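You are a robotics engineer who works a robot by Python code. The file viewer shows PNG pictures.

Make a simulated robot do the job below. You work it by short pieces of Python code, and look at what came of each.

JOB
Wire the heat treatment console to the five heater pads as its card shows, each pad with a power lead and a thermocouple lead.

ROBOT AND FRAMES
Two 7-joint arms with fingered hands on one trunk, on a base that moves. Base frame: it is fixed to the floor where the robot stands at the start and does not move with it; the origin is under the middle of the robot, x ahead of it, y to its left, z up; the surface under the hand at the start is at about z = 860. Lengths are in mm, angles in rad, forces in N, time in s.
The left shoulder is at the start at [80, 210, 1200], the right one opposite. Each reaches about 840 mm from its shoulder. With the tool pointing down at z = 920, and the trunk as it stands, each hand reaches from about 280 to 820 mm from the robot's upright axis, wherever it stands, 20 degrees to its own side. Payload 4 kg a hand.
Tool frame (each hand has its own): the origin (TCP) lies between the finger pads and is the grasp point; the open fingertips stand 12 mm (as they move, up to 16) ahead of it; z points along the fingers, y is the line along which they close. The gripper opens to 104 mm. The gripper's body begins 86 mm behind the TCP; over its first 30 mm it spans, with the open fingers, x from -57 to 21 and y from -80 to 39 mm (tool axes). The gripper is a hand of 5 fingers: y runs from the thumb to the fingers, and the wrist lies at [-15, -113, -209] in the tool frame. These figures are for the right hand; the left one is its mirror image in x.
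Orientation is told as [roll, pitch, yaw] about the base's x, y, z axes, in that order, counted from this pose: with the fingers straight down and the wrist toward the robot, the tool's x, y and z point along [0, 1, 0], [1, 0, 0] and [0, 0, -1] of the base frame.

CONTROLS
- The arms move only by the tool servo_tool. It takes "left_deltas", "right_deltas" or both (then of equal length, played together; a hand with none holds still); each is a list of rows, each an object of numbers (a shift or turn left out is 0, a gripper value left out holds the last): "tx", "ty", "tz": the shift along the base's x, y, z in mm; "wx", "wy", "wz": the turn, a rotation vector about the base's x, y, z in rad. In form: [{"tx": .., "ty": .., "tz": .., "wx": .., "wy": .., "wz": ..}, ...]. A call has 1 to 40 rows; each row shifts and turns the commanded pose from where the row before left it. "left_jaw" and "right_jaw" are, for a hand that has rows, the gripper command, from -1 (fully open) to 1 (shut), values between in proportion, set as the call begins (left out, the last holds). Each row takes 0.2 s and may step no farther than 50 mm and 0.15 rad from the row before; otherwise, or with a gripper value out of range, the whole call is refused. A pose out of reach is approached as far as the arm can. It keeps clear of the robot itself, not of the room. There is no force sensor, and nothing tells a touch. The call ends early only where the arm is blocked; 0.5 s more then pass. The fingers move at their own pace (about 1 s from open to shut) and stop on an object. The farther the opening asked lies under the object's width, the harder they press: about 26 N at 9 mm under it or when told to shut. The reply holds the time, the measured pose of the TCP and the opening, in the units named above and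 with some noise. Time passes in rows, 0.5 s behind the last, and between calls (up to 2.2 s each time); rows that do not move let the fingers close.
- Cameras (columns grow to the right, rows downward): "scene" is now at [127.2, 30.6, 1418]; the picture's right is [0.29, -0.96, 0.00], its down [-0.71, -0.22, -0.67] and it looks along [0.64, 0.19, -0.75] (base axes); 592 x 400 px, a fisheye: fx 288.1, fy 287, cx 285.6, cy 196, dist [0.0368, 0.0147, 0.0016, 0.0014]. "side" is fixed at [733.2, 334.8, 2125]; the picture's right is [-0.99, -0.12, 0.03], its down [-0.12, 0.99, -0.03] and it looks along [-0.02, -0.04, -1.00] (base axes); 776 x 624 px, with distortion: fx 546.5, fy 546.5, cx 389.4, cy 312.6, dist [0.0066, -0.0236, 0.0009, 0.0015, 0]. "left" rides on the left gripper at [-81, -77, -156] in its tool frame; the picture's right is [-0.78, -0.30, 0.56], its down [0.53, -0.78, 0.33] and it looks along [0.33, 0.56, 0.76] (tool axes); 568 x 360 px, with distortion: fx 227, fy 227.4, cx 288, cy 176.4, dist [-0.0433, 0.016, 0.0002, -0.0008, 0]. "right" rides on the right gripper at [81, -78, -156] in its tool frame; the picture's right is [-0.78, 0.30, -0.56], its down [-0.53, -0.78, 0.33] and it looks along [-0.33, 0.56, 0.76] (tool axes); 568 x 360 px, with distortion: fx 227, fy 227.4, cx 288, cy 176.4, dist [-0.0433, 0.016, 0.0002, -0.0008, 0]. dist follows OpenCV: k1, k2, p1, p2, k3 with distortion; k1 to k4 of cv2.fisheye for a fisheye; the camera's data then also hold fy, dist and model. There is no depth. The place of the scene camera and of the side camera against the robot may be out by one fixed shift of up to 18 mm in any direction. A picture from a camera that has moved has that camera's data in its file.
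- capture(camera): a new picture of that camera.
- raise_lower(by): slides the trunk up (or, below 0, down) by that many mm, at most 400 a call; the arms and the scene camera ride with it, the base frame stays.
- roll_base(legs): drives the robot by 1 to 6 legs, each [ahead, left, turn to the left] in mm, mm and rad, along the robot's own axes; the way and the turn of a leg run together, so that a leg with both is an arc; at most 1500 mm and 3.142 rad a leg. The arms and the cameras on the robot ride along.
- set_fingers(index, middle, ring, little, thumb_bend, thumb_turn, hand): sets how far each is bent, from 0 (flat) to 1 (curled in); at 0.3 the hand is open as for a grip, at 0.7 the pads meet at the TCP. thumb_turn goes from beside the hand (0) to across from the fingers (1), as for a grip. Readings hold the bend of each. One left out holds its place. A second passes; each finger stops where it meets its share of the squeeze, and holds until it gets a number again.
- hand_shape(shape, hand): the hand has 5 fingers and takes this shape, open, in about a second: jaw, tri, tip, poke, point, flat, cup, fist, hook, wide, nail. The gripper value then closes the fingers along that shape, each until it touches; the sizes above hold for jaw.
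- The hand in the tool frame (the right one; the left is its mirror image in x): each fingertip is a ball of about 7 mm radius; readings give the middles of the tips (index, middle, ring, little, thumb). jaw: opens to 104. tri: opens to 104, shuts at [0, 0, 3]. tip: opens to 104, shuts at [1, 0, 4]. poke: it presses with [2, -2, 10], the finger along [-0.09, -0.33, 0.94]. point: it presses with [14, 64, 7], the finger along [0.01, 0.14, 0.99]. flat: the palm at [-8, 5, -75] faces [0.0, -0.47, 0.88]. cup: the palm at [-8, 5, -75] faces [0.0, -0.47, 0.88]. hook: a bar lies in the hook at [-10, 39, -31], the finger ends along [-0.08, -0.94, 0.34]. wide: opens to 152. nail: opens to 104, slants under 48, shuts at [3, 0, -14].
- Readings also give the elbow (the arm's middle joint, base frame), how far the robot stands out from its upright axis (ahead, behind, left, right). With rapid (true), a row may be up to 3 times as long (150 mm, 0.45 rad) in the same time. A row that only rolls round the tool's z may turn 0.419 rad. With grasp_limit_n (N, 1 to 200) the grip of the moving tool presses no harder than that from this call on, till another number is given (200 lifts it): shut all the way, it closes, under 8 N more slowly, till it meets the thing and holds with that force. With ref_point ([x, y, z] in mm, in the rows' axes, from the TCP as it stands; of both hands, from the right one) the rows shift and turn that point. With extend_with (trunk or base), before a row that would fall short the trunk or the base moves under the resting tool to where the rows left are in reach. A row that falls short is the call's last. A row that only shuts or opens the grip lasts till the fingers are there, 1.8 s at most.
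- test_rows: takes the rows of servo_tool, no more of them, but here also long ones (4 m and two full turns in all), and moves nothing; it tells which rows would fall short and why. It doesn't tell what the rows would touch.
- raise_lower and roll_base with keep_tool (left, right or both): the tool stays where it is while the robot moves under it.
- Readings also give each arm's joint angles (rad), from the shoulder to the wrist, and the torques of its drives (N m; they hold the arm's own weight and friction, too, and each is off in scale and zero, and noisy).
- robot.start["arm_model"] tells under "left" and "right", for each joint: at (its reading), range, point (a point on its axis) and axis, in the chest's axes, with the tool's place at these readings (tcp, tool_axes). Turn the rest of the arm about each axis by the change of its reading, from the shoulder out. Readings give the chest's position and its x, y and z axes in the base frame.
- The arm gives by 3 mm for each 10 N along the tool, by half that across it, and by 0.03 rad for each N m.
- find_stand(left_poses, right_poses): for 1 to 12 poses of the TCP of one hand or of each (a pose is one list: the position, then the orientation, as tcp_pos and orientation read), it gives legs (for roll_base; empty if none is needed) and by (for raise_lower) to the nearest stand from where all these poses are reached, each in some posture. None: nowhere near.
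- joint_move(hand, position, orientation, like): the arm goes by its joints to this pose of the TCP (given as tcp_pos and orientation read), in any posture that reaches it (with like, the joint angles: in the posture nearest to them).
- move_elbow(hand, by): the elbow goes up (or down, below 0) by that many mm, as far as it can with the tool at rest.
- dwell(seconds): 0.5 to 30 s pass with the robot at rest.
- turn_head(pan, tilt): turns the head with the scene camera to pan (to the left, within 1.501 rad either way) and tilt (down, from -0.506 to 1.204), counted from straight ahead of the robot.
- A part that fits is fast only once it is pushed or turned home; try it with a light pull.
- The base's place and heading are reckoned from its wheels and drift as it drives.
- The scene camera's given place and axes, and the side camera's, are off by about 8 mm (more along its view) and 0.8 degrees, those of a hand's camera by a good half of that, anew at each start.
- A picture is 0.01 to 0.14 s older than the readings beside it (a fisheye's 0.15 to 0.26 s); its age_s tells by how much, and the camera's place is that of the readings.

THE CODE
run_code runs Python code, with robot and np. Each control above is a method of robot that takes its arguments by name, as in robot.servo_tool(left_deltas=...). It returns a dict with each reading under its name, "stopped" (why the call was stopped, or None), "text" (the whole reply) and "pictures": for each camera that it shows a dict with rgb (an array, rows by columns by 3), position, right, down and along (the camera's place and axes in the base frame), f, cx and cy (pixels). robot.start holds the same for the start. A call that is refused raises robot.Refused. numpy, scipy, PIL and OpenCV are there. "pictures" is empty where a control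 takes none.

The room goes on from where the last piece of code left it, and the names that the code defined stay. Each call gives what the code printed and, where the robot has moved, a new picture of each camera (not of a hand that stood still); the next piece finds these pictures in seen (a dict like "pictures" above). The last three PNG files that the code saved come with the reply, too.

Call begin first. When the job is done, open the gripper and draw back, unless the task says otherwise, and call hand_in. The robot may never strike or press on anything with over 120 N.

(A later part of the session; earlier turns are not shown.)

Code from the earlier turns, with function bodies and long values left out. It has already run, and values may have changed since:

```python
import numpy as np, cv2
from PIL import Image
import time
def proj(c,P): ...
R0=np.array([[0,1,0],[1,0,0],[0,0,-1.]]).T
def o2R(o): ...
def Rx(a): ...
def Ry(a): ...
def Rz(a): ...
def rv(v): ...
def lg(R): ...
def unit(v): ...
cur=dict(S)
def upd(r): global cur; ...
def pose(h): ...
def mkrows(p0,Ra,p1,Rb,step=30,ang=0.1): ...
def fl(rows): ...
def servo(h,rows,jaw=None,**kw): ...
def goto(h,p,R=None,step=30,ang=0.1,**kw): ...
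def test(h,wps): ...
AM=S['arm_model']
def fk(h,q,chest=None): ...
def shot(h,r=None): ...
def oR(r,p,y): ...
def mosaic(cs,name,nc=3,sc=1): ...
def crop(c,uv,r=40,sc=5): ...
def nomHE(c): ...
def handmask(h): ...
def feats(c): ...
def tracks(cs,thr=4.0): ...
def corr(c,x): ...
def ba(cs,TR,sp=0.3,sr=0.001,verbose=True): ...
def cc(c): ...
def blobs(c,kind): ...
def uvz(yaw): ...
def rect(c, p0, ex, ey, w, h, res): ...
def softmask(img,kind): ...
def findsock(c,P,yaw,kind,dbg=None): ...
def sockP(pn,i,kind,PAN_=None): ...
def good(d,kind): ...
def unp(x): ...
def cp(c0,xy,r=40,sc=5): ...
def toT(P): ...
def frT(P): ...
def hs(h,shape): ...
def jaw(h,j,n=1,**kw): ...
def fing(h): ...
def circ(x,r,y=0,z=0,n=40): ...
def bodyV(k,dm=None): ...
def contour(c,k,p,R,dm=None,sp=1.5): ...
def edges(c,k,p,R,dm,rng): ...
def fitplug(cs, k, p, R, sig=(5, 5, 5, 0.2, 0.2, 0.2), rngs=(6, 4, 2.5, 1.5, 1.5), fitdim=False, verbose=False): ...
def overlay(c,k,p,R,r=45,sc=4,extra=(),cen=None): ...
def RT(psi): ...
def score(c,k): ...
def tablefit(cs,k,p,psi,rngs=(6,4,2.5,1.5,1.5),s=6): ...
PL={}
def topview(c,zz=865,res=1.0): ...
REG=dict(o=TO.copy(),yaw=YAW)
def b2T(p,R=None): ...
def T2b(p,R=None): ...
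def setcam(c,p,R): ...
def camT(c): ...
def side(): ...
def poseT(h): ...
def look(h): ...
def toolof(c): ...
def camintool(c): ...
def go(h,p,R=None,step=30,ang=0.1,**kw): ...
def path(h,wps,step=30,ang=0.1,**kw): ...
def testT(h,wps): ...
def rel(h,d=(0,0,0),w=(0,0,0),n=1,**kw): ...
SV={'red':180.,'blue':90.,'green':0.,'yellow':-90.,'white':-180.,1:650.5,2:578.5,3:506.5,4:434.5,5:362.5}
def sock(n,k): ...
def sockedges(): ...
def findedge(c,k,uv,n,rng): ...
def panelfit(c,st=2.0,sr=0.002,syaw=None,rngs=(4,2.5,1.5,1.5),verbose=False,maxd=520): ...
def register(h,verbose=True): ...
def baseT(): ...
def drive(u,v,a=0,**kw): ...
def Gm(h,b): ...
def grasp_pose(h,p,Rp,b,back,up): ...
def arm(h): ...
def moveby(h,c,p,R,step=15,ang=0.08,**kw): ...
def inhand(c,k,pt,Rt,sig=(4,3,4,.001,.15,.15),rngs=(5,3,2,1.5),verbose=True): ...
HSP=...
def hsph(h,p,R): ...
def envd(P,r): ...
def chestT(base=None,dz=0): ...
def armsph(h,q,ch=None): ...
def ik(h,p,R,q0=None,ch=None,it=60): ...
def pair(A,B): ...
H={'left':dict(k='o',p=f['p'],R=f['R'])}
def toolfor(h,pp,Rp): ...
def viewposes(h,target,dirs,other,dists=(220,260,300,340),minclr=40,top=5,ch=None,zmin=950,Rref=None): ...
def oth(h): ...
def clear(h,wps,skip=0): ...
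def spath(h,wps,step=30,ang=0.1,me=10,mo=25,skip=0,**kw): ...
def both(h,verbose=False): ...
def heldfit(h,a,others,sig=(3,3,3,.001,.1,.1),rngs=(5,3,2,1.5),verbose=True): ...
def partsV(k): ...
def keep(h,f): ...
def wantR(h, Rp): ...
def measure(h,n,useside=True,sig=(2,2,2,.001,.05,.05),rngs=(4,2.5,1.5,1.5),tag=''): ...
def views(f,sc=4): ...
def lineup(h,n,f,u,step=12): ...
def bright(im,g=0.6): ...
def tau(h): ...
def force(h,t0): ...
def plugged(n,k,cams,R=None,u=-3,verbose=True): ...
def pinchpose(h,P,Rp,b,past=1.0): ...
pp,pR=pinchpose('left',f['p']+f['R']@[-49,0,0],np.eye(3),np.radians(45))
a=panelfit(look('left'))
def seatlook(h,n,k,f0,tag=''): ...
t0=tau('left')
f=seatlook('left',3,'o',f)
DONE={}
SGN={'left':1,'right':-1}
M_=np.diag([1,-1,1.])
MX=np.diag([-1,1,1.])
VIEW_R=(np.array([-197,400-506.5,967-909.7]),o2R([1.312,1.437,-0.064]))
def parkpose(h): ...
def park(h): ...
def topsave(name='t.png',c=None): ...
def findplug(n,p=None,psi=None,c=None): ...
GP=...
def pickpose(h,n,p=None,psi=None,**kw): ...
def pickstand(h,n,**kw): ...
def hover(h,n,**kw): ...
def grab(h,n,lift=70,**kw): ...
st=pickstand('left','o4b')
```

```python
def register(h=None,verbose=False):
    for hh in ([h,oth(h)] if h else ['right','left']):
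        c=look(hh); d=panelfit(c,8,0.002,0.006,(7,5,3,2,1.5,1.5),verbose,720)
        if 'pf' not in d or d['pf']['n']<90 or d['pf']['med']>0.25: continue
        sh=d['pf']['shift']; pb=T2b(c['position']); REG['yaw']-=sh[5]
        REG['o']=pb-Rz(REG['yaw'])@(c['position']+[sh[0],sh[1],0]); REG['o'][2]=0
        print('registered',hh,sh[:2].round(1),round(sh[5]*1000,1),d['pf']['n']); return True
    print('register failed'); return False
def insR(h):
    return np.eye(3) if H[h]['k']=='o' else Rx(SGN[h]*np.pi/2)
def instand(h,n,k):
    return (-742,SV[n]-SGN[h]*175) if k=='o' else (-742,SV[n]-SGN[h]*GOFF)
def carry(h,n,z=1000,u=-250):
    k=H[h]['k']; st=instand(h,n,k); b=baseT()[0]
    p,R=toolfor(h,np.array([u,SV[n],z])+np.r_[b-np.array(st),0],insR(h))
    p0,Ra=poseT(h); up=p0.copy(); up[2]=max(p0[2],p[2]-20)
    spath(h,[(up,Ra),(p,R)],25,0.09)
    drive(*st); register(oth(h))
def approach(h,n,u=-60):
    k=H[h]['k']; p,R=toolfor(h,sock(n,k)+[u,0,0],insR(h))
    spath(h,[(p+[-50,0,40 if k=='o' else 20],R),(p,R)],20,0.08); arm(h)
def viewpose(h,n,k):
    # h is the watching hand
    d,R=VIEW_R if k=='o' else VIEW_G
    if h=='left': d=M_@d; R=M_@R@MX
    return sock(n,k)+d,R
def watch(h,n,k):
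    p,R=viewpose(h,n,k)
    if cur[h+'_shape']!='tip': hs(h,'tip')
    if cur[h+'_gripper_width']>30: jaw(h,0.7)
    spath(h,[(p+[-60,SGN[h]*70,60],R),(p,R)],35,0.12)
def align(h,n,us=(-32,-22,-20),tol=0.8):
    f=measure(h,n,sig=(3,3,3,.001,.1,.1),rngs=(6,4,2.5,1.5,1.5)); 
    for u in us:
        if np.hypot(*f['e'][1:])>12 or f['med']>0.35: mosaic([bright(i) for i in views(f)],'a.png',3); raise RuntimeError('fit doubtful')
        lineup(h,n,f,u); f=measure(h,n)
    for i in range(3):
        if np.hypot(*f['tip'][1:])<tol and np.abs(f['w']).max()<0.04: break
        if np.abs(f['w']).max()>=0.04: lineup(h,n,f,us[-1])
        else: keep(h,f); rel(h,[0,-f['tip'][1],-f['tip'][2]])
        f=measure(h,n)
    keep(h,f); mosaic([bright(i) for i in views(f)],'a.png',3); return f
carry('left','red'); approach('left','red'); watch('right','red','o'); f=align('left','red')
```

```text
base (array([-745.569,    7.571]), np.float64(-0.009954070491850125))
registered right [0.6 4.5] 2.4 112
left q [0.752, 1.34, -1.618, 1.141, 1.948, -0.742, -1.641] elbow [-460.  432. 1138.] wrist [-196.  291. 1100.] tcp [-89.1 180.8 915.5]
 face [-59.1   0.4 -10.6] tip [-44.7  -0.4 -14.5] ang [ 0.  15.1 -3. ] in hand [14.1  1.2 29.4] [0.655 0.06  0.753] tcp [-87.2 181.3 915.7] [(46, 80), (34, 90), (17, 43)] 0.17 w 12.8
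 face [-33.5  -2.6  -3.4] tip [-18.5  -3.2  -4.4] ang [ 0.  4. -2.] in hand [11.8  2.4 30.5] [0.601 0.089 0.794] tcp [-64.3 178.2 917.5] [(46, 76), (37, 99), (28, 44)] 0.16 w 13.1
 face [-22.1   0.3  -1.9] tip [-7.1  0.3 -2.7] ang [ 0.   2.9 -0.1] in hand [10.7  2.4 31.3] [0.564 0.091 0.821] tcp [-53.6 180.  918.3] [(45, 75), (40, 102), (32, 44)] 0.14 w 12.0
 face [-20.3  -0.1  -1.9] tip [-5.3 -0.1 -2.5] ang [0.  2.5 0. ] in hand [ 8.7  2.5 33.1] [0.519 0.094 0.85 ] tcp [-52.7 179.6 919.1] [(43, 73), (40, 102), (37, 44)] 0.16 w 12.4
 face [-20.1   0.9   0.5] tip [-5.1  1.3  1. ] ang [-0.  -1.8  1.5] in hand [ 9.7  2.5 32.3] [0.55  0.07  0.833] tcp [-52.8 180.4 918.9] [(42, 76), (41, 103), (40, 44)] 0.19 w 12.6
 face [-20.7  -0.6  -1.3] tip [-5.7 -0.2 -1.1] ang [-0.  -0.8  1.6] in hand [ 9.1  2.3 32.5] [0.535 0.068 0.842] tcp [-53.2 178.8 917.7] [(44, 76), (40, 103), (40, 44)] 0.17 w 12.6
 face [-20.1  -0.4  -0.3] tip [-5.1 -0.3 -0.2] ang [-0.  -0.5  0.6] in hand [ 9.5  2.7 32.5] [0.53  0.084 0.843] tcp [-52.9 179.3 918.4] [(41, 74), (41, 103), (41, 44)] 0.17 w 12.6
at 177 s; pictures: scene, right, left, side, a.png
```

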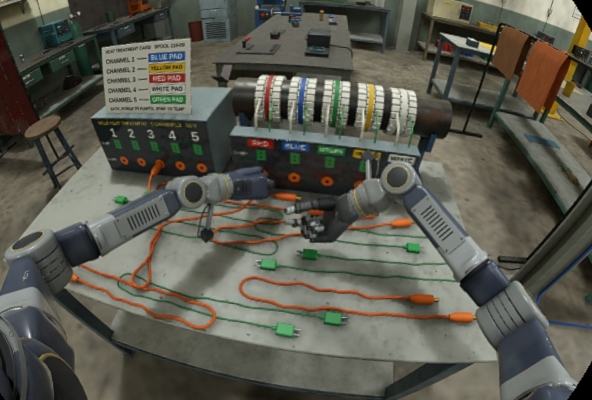

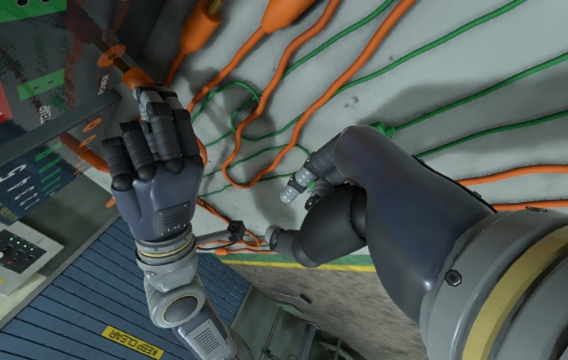

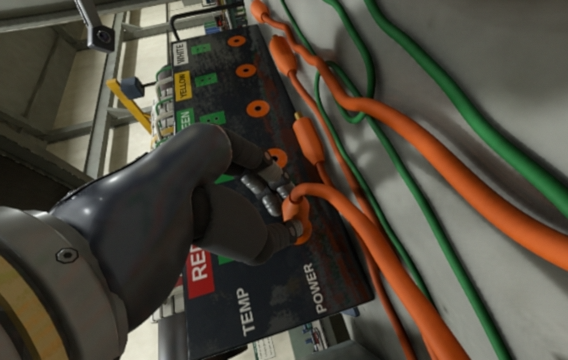

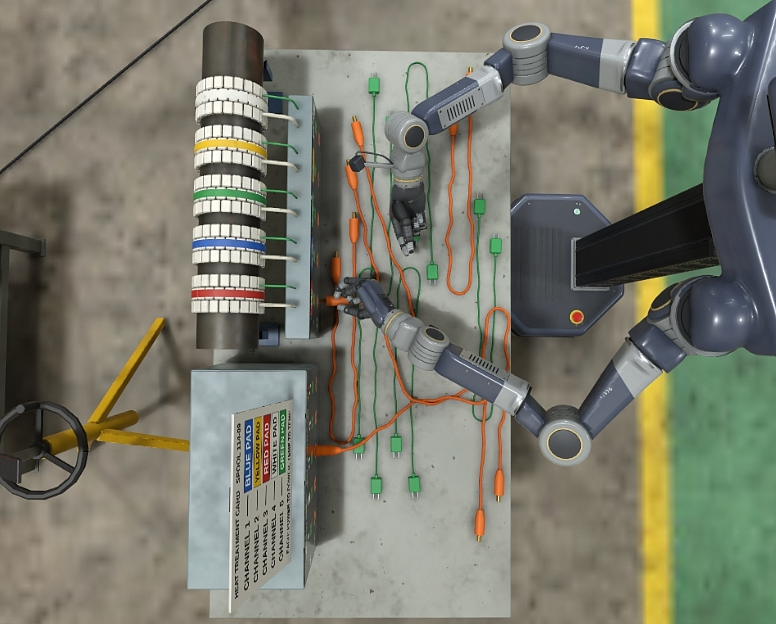

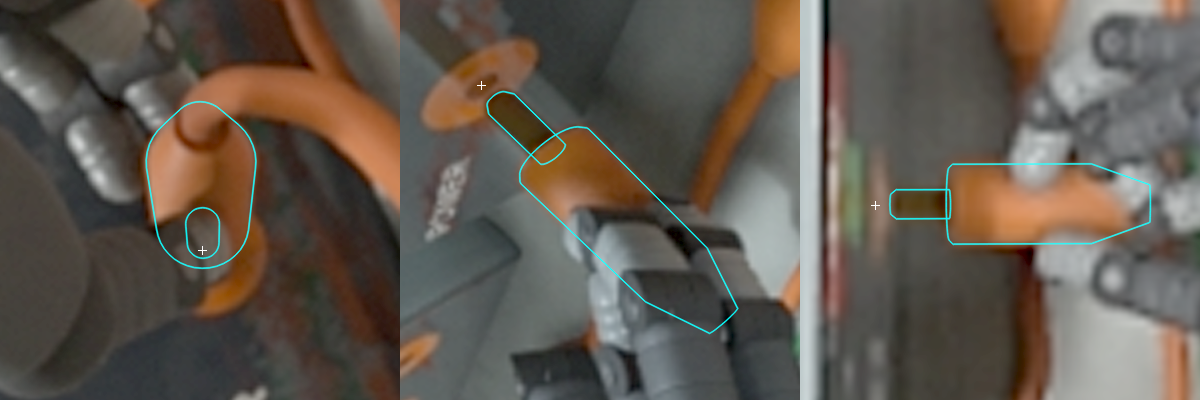

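```python
def enter(h,n,f,Fmax=9,ustop=-6.8):
    rel(h,[1,0,0]); t0=tau(h); tot=1
    for st in (7,5,4,3,3,3):
        rel(h,[st,0,0],n=3); tot+=st; f=measure(h,n,sig=(3,1.5,1.5,.001,.04,.04)); keep(h,f); F=force(h,t0); print('  F',F.round(1))
        if F[0]>Fmax or f['e'][0]>ustop: break
    f['F']=F; f['t0']=t0; return f
def letgo(h,back=0,j=0.3,away=(-30,0,40)):
    if back: rel(h,[-back,0,0],n=2)
    jaw(h,j); rel(h,away,n=4)
def conepush(h,n,f):
    if cur[h+'_shape']!='tip': hs(h,'tip')
    jaw(h,0.3)
    pp,pR=pinchpose(h,f['p']+f['R']@[-49,0,0],np.eye(3),np.radians(45))
    spath(h,[(pp-pR@[0,0,30],pR)],20,0.08)
    a=panelfit(look(h)); moveby(h,a,pp,pR,10)
    a=panelfit(look(h)); e=pp-toolof(a)[0]
    if np.abs(e).max()>1.2: rel(h,e)
    jaw(h,1.0); w=cur[h+'_gripper_width']
    if not 7<w<18: raise RuntimeError('cone grip %.1f'%w)
    t0=tau(h); tot=np.zeros(3)
    for st in (9,5,4,3,3,3):
        d=np.array([1,0.1*SGN[h],-0.04])*st; rel(h,d,n=3); tot+=d; f=seatlook(h,n,'o',f); F=force(h,t0); print('  F',F.round(1))
        if F[0]>38 or f['e'][0]>-1.5: break
    seated=f['e'][0]>-1.5
    back=F[0]/2.0; rel(h,-tot/tot[0]*back,n=4); F=force(h,t0)
    if seated:
        for i in range(3):
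            if F[0]<-3.5: break
            rel(h,[-max(1.5,min(5,(F[0]+5)/2)),0,0],n=2); F=force(h,t0)
        f=seatlook(h,n,'o',f,'pull %.1f N'%F[0]); rel(h,[2,0,0])
    letgo(h); f=seatlook(h,n,'o',f,'free'); mosaic([bright(i) for i in views(f)],'a.png',3)
    return f
def finish_o(h,n,f):
    f=enter(h,n,f)
    if f['e'][0]<-11: mosaic([bright(i) for i in views(f)],'a.png',3); raise RuntimeError('not in')
    letgo(h,max(0,f['F'][0]/2.5),away=(-40,0,42)); f=seatlook(h,n,'o',f,'let go')
    f=conepush(h,n,f)
    if f['e'][0]>-1.2: DONE[(n,'o')]=H[h]['n']
    print(DONE); return f
f=finish_o('left','red',f)
```

```text
face [-12.9   0.4  -0.7] tip [ 2.1  0.6 -0.8] ang [0.  0.5 0.8] in hand [ 7.9  2.2 32.8] [0.516 0.084 0.853] tcp [-45.  179.7 919.5] [(38, 74), (41, 105), (40, 44)] 0.19 w 11.8
  F [ 0.9 -2.6 -0.3]
 face [-5.9  2.8 -3.5] tip [ 9.   3.7 -4.5] ang [0.  3.9 3.4] in hand [ 6.9 -1.2 36. ] [0.466 0.035 0.884] tcp [-39.9 178.5 919.3] [(11, 75), (0, 106), (0, 44)] 0.29 w 0.0
  F [-0.8  0.7 -0.2]
let go face [ 3.7  3.  -5. ] axis [ 3.7 -3.8] tcp [-80.2 178.2 961.6] [(20, 60), (47, 109), (6, 44)] 0.51 w 34.7
Traceback (most recent call last):
  File "code37", line 41, in <module>
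    f=finish_o('left','red',f)
  File "code37", line 38, in finish_o
    f=conepush(h,n,f)
  File "code37", line 20, in conepush
    if not 7<w<18: raise RuntimeError('cone grip %.1f'%w)
                   ^^^^^^^^^^^^^^^^^^^^^^^^^^^^^^^^^^^^^^
RuntimeError: cone grip 0.0
at 189 s; pictures: scene, left, side
```

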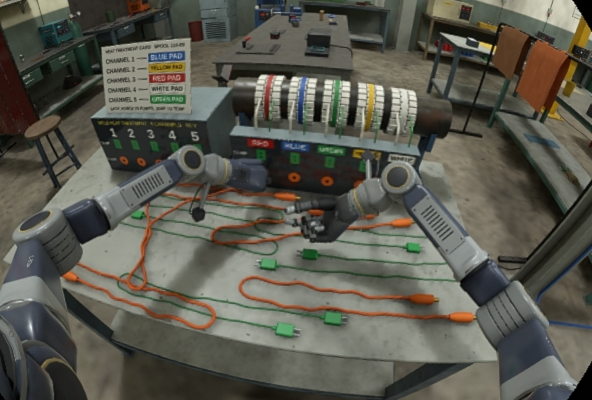

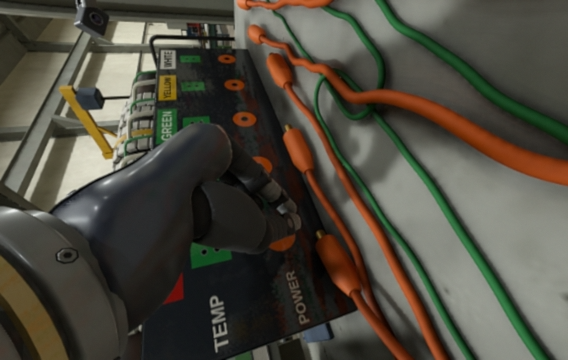

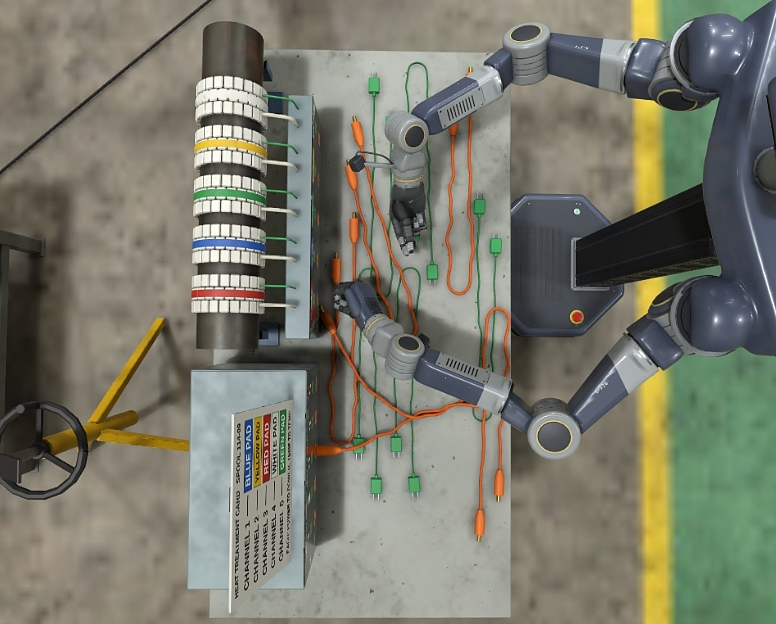

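```python
def held(h,lo=9):
    if cur[h+'_gripper_width']<lo: raise RuntimeError('plug lost, opening %.1f'%cur[h+'_gripper_width'])
jaw('left',0.3); rel('left',[-60,0,70],n=4)
b=panelfit(look('right')); park('left')
b=panelfit(look('right')); s_=side(); topsave('t.png',s_)
mosaic([bright(crop(b,proj(b,[-25,230,871.]),70,4)),bright(crop(s_,proj(s_,[-25,230,871.]),35,8))],'a.png',2)
```

```text
at 196 s; pictures: scene, left, side, t.png, a.png
```

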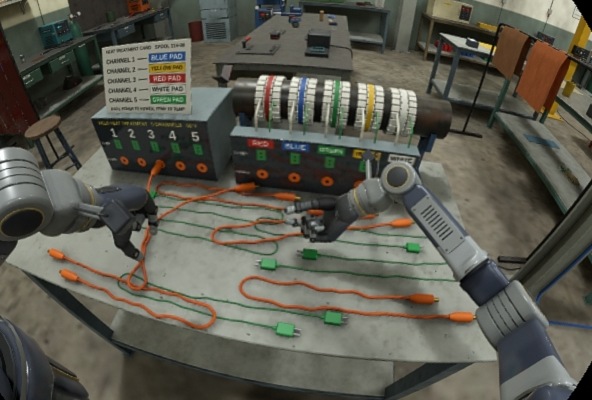

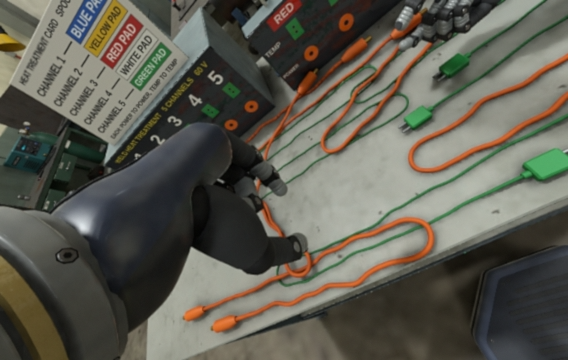

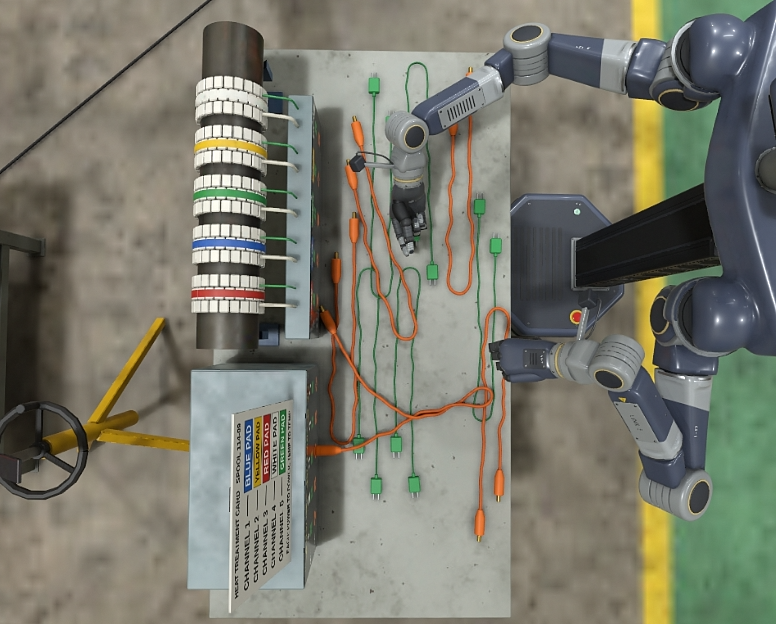

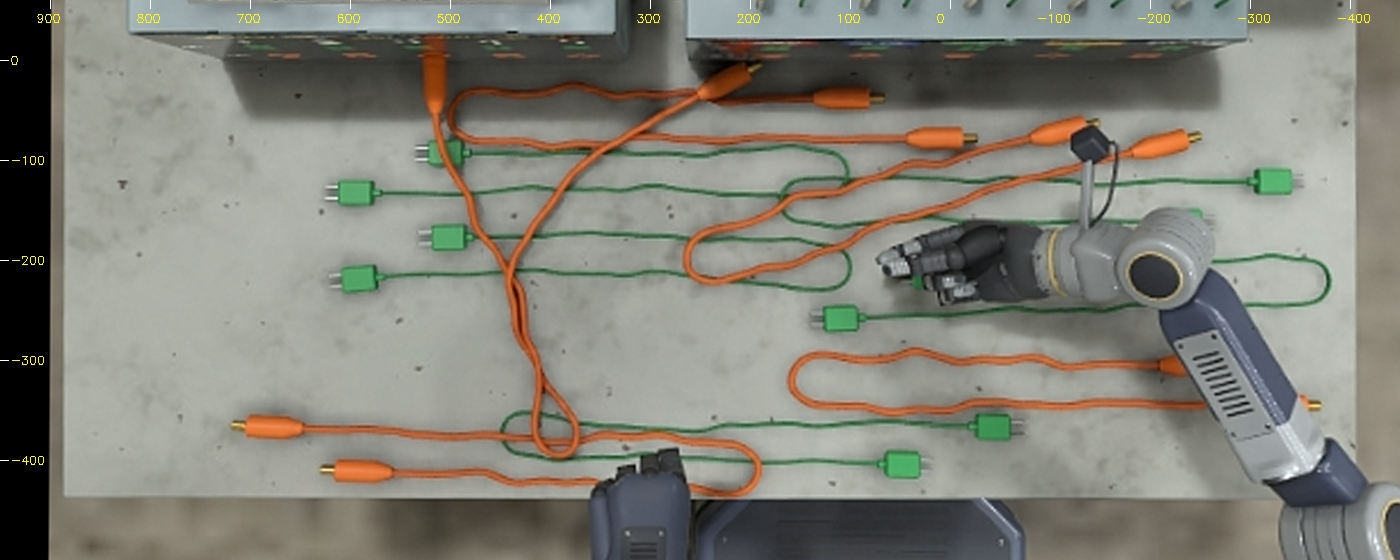

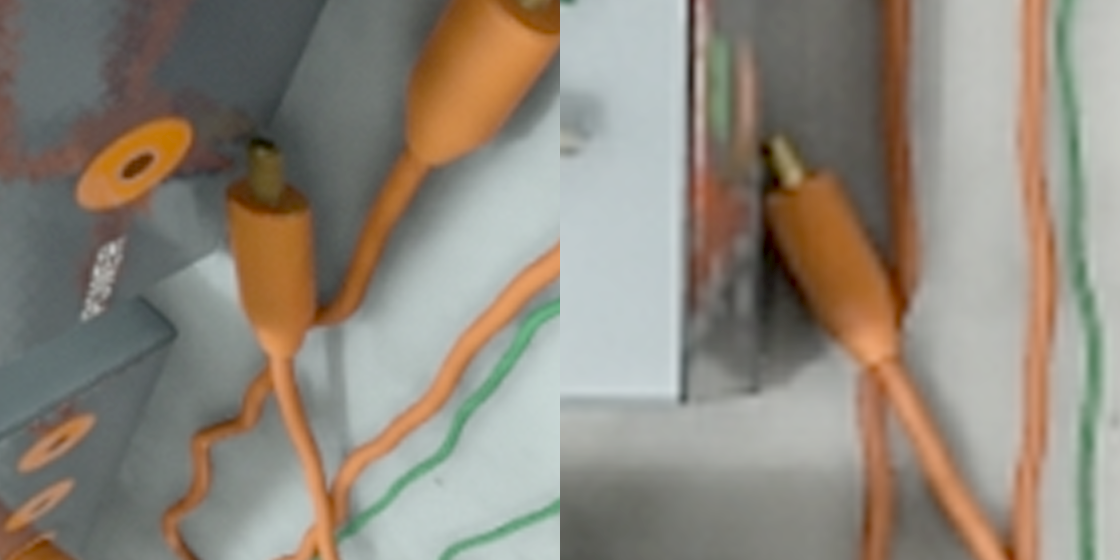

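```python
park('right')
h='left'; hs(h,'tip'); jaw(h,0.78); fing(h)
P=np.array([-58,290,871.]); Rc=Rz(np.radians(29))@R0
spath(h,[(P+[-40,0,130],Rc),(P+[0,0,45],Rc)],30,0.1); register(h)
c=panelfit(look(h),verbose=True); s_=side()
im=rect(c,np.array([-58,290,870.]),np.array([0,-1.,0]),np.array([-1.,0,0]),160,120,0.25)[0].copy(); cv2.drawMarker(im,(320,240),(0,255,255),cv2.MARKER_CROSS,20,1)
Image.fromarray(bright(im)).save('a.png'); print(toolof(c)[0])
```

```text
tip 10.6 [0.65, 0.93, 0.95, 0.96, 0.66, 1.0] [[-1.6, 12.8, 4.0], [9.4, -4.2, -47.4], [25.6, -7.7, -55.0], [35.7, -7.8, -60.2], [0.8, -13.9, 2.6]]
path err left [-4.124  3.035 -0.2  ] [-0.004  0.001 -0.004]
registered left [ 1.6 -1.3] 2.5 176
panel [ 0.1 -0.   0.8 -1.2  0.4  0.2] ['redo', 'redg', '1g', '2g', '3g', '4g', '5g'] med 0.22
[-60.05  291.881 916.604]
at 207 s; pictures: scene, right, left, side, a.png
```

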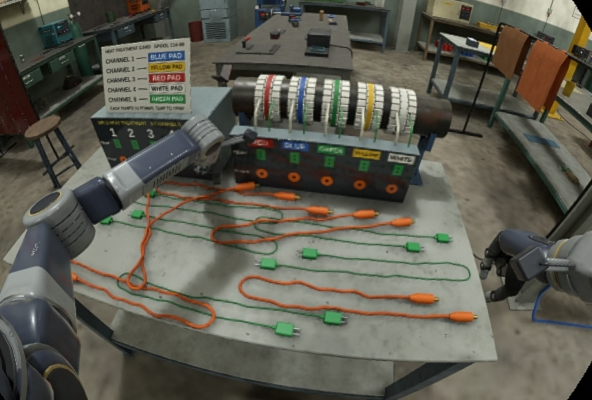

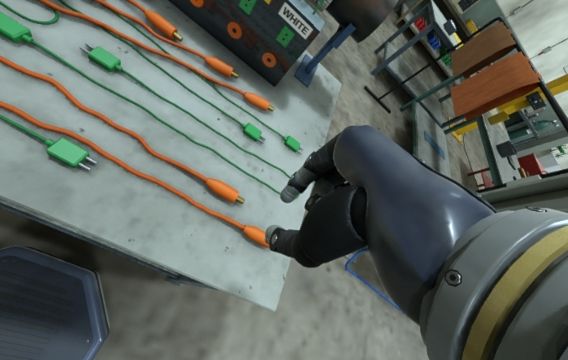

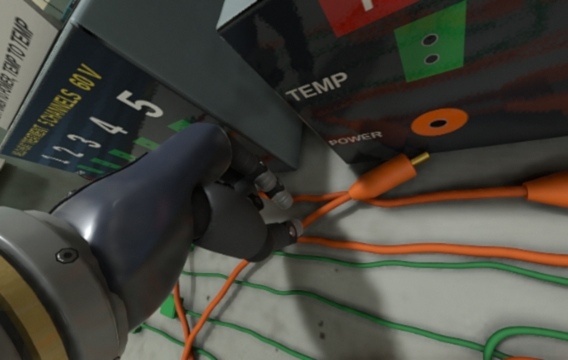

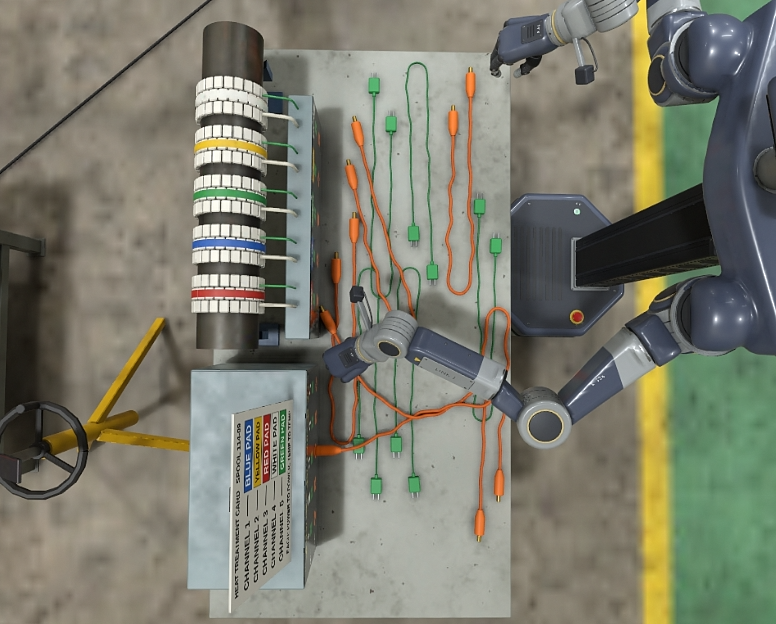

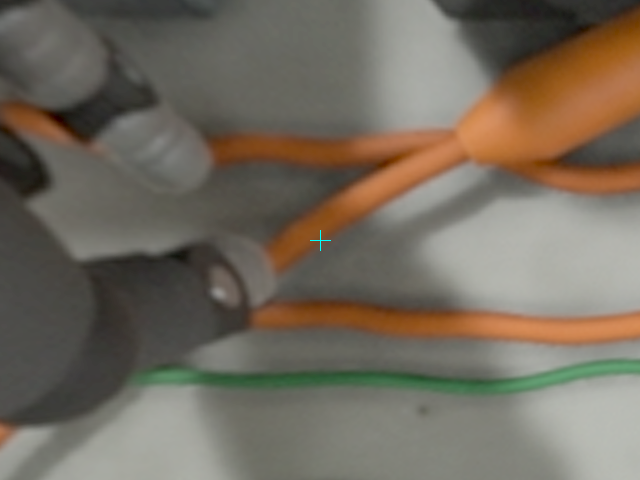

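```python
P=np.array([-57.5,292.5,872.]); moveby(h,c,P,Rc,10); jaw(h,1.0); fing(h)
rel(h,[-25,0,45],n=5); fing(h)
```

```text
tip 0.0 [0.65, 0.93, 0.95, 0.96, 0.7, 1.0] [[-1.3, 7.9, 4.9], [9.4, -4.2, -47.4], [25.6, -7.7, -55.0], [37.8, -8.5, -61.4], [0.1, -9.0, 4.9]]
tip 0.0 [0.67, 1.0, 1.0, 1.0, 0.7, 1.0] [[-0.5, 7.3, 4.5], [10.0, -2.3, -58.8], [24.9, -3.7, -66.1], [37.0, -5.5, -70.0], [1.2, -7.5, 4.1]]
at 211 s; pictures: scene, left, side
```

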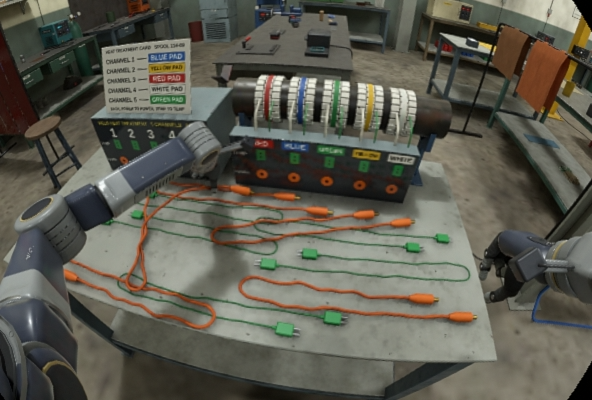

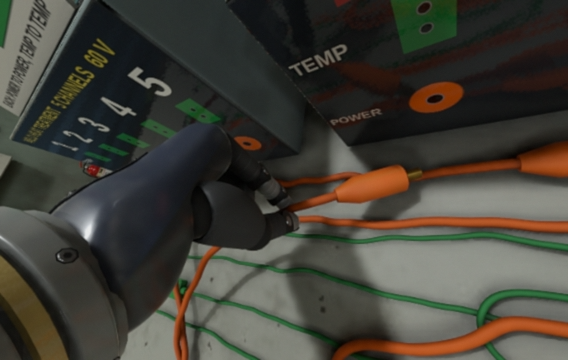

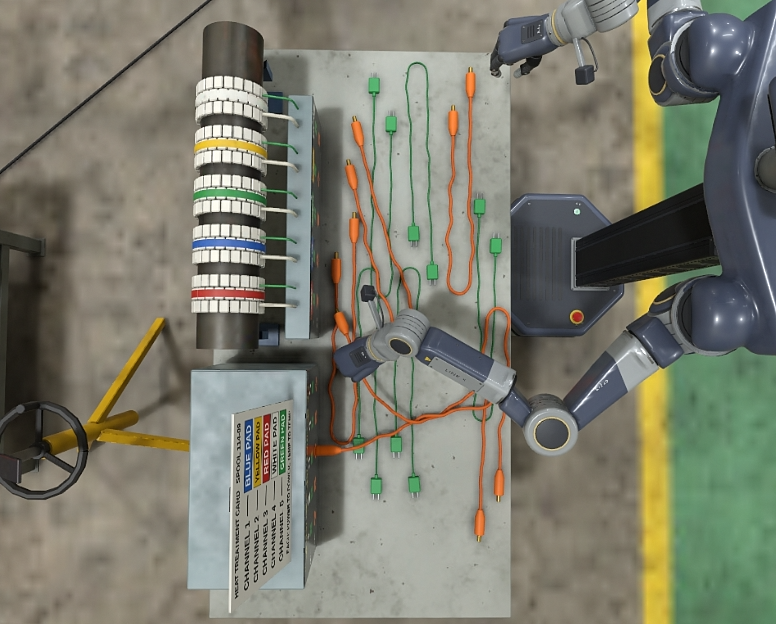

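```python
path(h,[(np.array([-120,295,945.]),Rc),(np.array([-300,295,935.]),Rc),(np.array([-318,295,876.]),Rc)],15,0.1)
jaw(h,0.6); rel(h,[0,0,90],n=4); park('left'); rel('left',[0,120,0],n=4); topsave()
```

```text
at 222 s; pictures: scene, left, side, t.png
```

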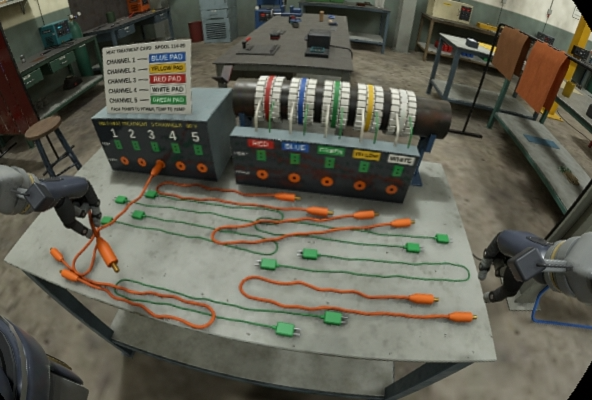

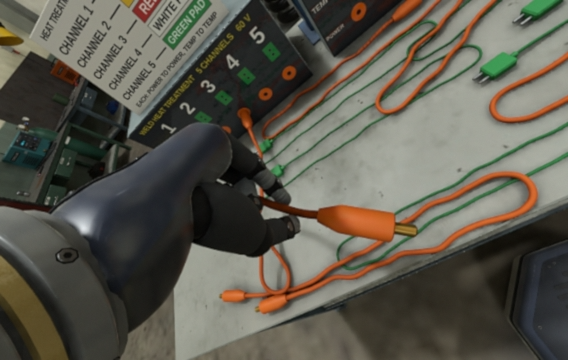

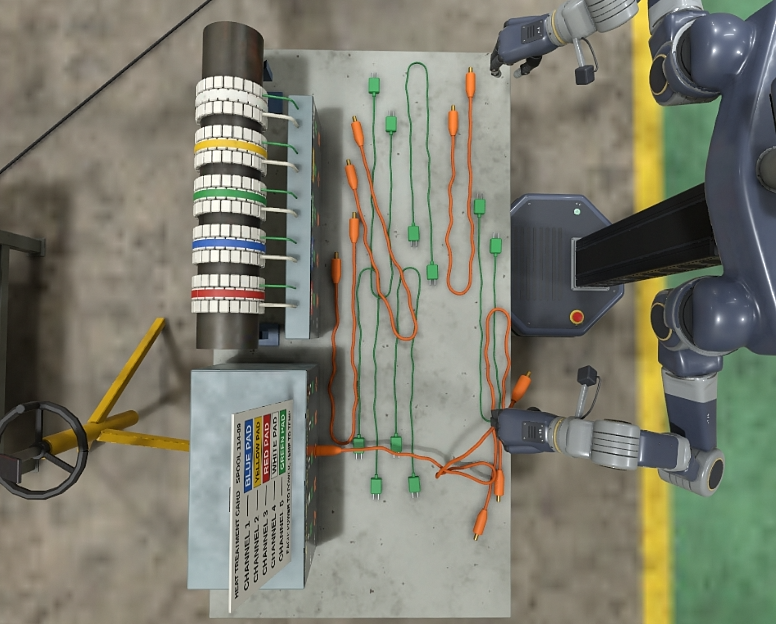

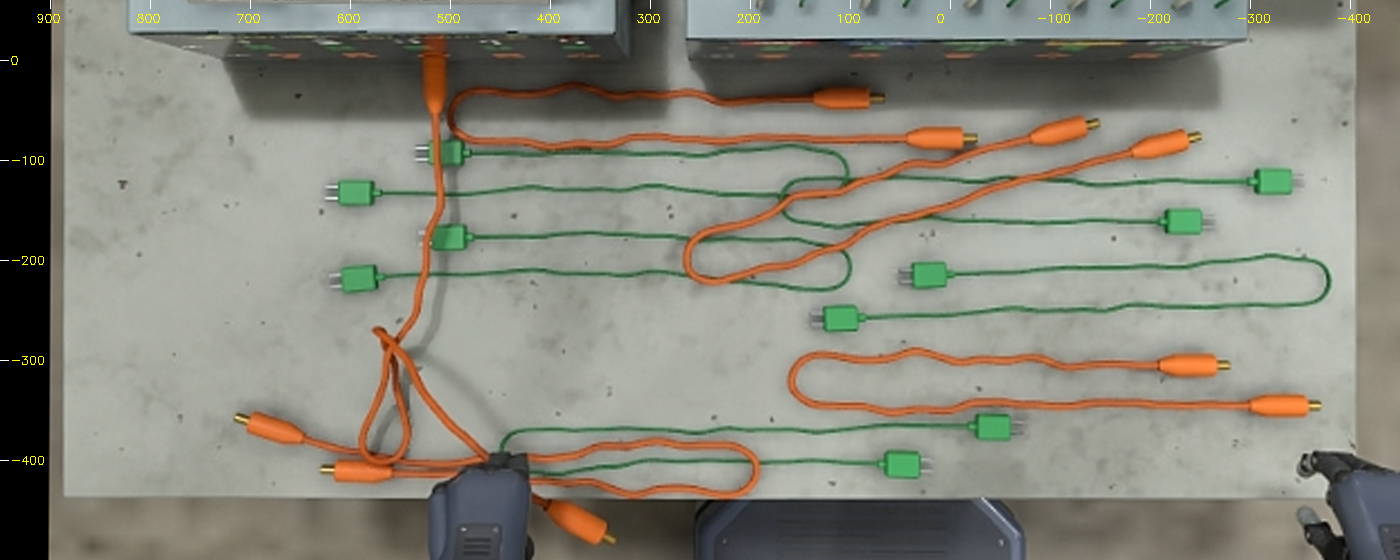

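```python
fing('left'); arm('left')
c=look('left'); sc_=robot.capture(camera='scene')['pictures']['scene']
mosaic([bright(crop(c,(280,205),60,5)),bright(crop(sc_,(90,225),50,6))],'a.png',2)
```

```text
tip 10.9 [0.64, 0.94, 0.96, 0.97, 0.68, 1.0] [[-0.1, 13.8, 3.6], [9.4, -3.0, -48.5], [25.6, -6.9, -57.0], [36.1, -8.8, -63.5], [1.4, -10.0, 2.8]]
left q [1.735, 1.234, -0.981, 2.086, 1.393, -1.604, 0.187] elbow [-722.  488. 1094.] wrist [-499.  414. 1281.] tcp [-382.2  399.2 1069.2]
at 222 s; pictures: a.png
```

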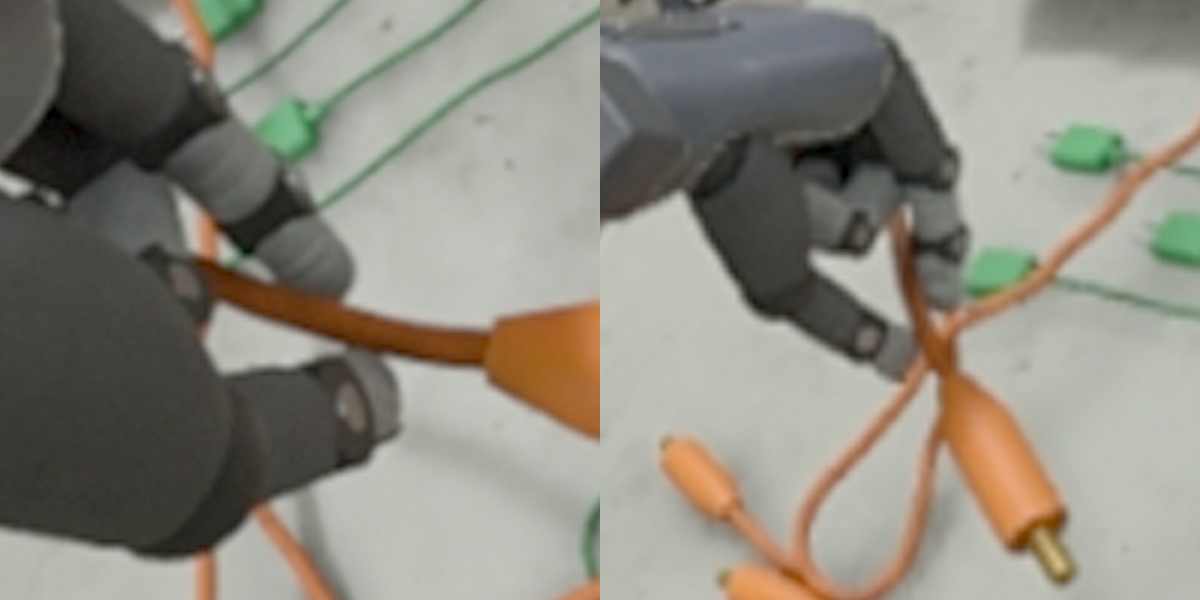

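```python
path(h,[(np.array([-300,370,1040.]),Rz(0.25)@R0),(np.array([-290,300,980.]),Rc),(np.array([-300,295,915.]),Rc),(np.array([-315,310,885.]),Rc)],15,0.1)
jaw(h,-0.2,3); fing(h); rel(h,[0,0,45],n=4); fing(h)
c=look('left'); sc_=robot.capture(camera='scene')['pictures']['scene']
mosaic([bright(crop(c,(300,205),100,3))],'a.png',1)
```

```text
tip 62.8 [0.45, 0.93, 0.95, 0.96, 0.45, 1.0] [[-1.1, 39.2, 4.4], [8.3, -2.4, -47.3], [25.8, -7.0, -55.8], [36.7, -8.0, -61.6], [0.6, -40.4, 2.9]]
tip 62.4 [0.45, 0.93, 0.95, 0.96, 0.45, 1.0] [[0.0, 38.9, 3.3], [8.3, -2.4, -47.3], [25.8, -7.0, -55.8], [36.7, -8.0, -61.6], [-0.4, -39.4, 2.8]]
at 230 s; pictures: scene, left, side, a.png
```

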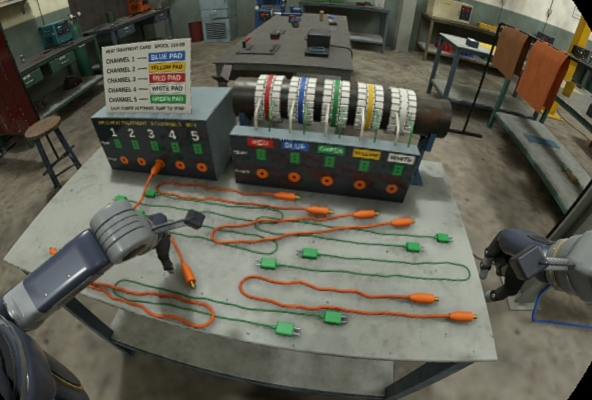

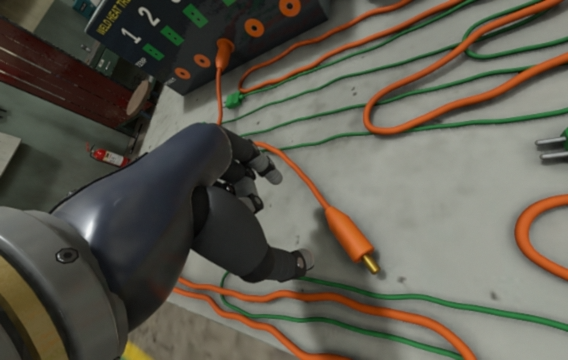

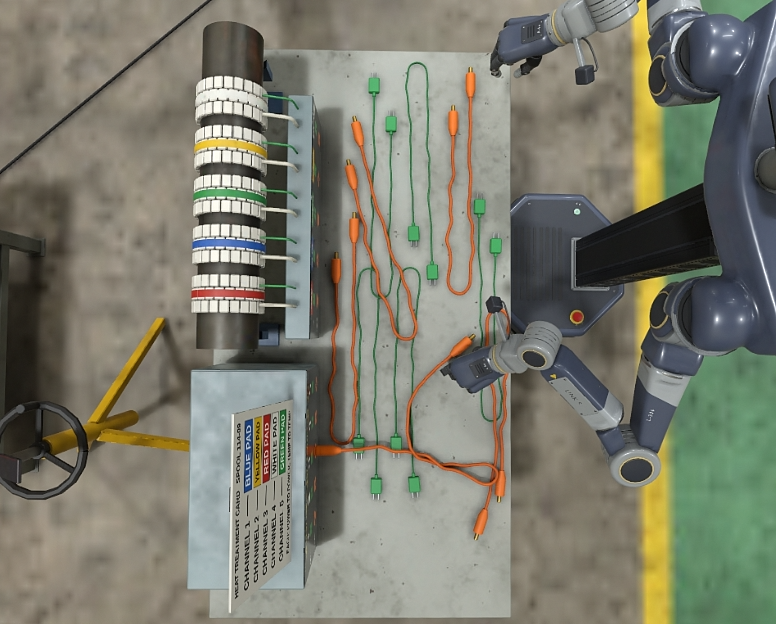

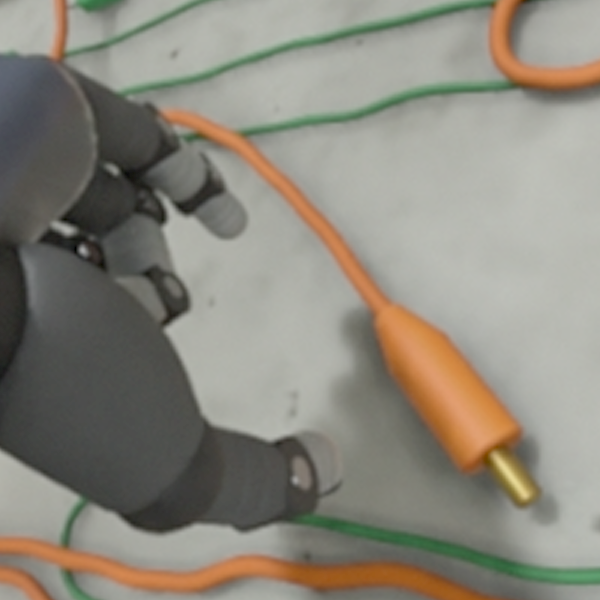

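```python
GP['o']=dict(shape='tip',b=np.radians(45),back=29,up=-0.7,jaw=0.22)
def qmargin(h,q):
    rg=np.array(AM[h]['range']); m=np.minimum(q-rg[:,0],rg[:,1]-q); m[3]-=0.35; return m.min()
def simpath(h,wps,base,q0=None,start=None,dz=0):
    ch=chestT(base,dz); q=np.array(cur[h+'_joint angles'] if q0 is None else q0,float); p0,Ra,_,_=fk(h,q,ch); mm=9; me=1e9
    for p,R in wps:
        w=lg(R@Ra.T); n=int(max(1,np.ceil(np.linalg.norm(p-p0)/80),np.ceil(np.linalg.norm(w)/0.35)))
        for t in np.arange(1,n+1)/n:
            q=ik(h,p0+(p-p0)*t,rv(w*t)@Ra,q,ch,25)
            if q is None: return -1,None,0
        mm=min(mm,qmargin(h,q)); A=armsph(h,q,ch); me=min(me,envd(A[0][len(HSP):],A[1][len(HSP):]).min()); p0,Ra=p,R
    return mm,q,me
def beststand(h,wps,vc,us=(-742,-800,-860,-920),dvs=(-240,-160,-80,0,80,160,240),show=4,q0=None):
    res=[]
    for u in us:
        for dv in dvs:
            m,q,me=simpath(h,wps,(u,vc+dv),q0)
            if q is not None and me>30: res.append((min(m,0.45)-abs(dv)*2e-4+(u+742)*2e-4,u,vc+dv,m,q))
    res.sort(key=lambda r:-r[0])
    for r in res[:show]: print('  stand',r[1],round(r[2]),'margin %.2f'%r[3],r[4].round(2))
    return res[0][1:3]
def pickstand(h,n,**kw):
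    gp,gR=pickpose(h,n,**kw); w=gp+gR@[15*SGN[h],-113,-209]
    return beststand(h,[(gp+[0,0,110],gR),(gp,gR)],w[1]-SGN[h]*210,show=2)
park('left'); rel('left',[0,150,0],n=4); topsave()
g=findplug('o4b',(-345,258),-132); t=time.time(); st=pickstand('right','o4b'); print(time.time()-t)
```

```text
o4b at [-343.   262.7  871. ] psi -139 [(41, 43)] 0.04
  stand -800 907 margin 0.45 [ 0.97  1.3  -1.79  0.92  0.49 -1.4   0.84]
  stand -742 907 margin 0.40 [ 1.18  1.29 -1.84  1.2   0.42 -1.47  0.88]
0.7008247375488281
at 233 s; pictures: scene, left, side, t.png
```

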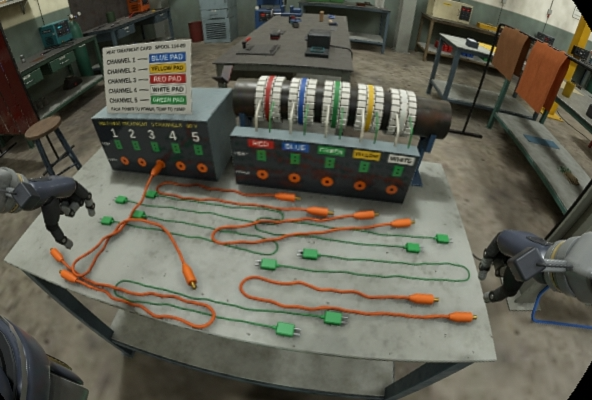

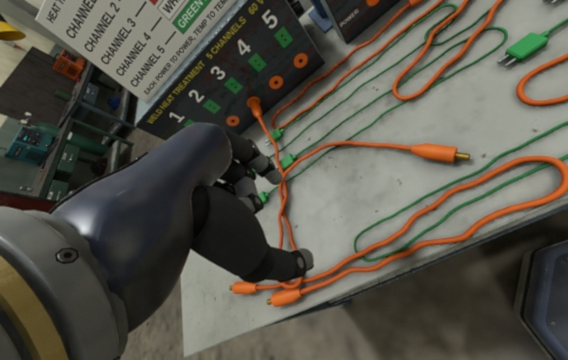

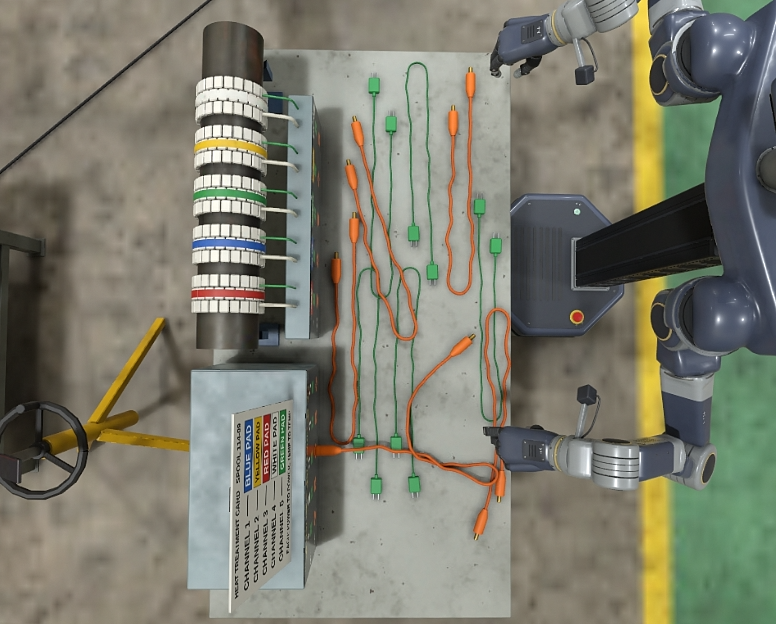

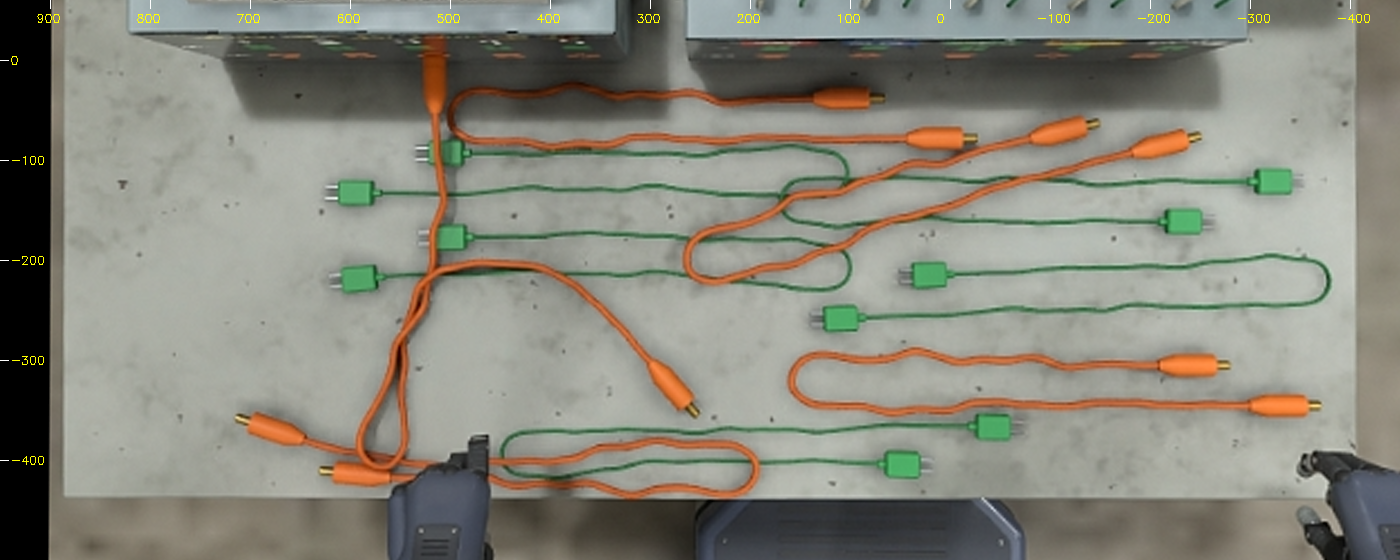

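```python
park('left')
gp,gR=pickpose('right','o4b')
for v_ in (620,700,780,840): print(v_,simpath('right',[(gp+[0,0,110],gR),(gp,gR)],(-800,v_)))
r=upd(robot.turn_head(pan=1.35,tilt=0.8)); a1=robot.capture(camera='scene')['pictures']['scene']
r=upd(robot.turn_head(pan=-1.35,tilt=0.8)); a2=robot.capture(camera='scene')['pictures']['scene']
r=upd(robot.turn_head(pan=0,tilt=0.8)); mosaic([a1,a2],'a.png',2)
```

```text
620 (np.float64(0.15362608179483717), array([ 0.392,  1.545, -2.231,  1.243,  1.176, -1.726,  1.517]), np.float64(156.82630594325337))
700 (np.float64(0.11726729243942624), array([ 0.66 ,  1.427, -2.042,  1.254,  0.847, -1.75 ,  1.321]), np.float64(150.8452911176962))
780 (np.float64(0.18574137614367325), array([ 0.849,  1.339, -1.906,  1.193,  0.612, -1.674,  1.107]), np.float64(146.29631935634416))
840 (np.float64(0.3026409543303421), array([ 0.933,  1.319, -1.861,  1.097,  0.539, -1.557,  0.981]), np.float64(145.16166693116224))
at 241 s; pictures: scene, left, side, a.png
```

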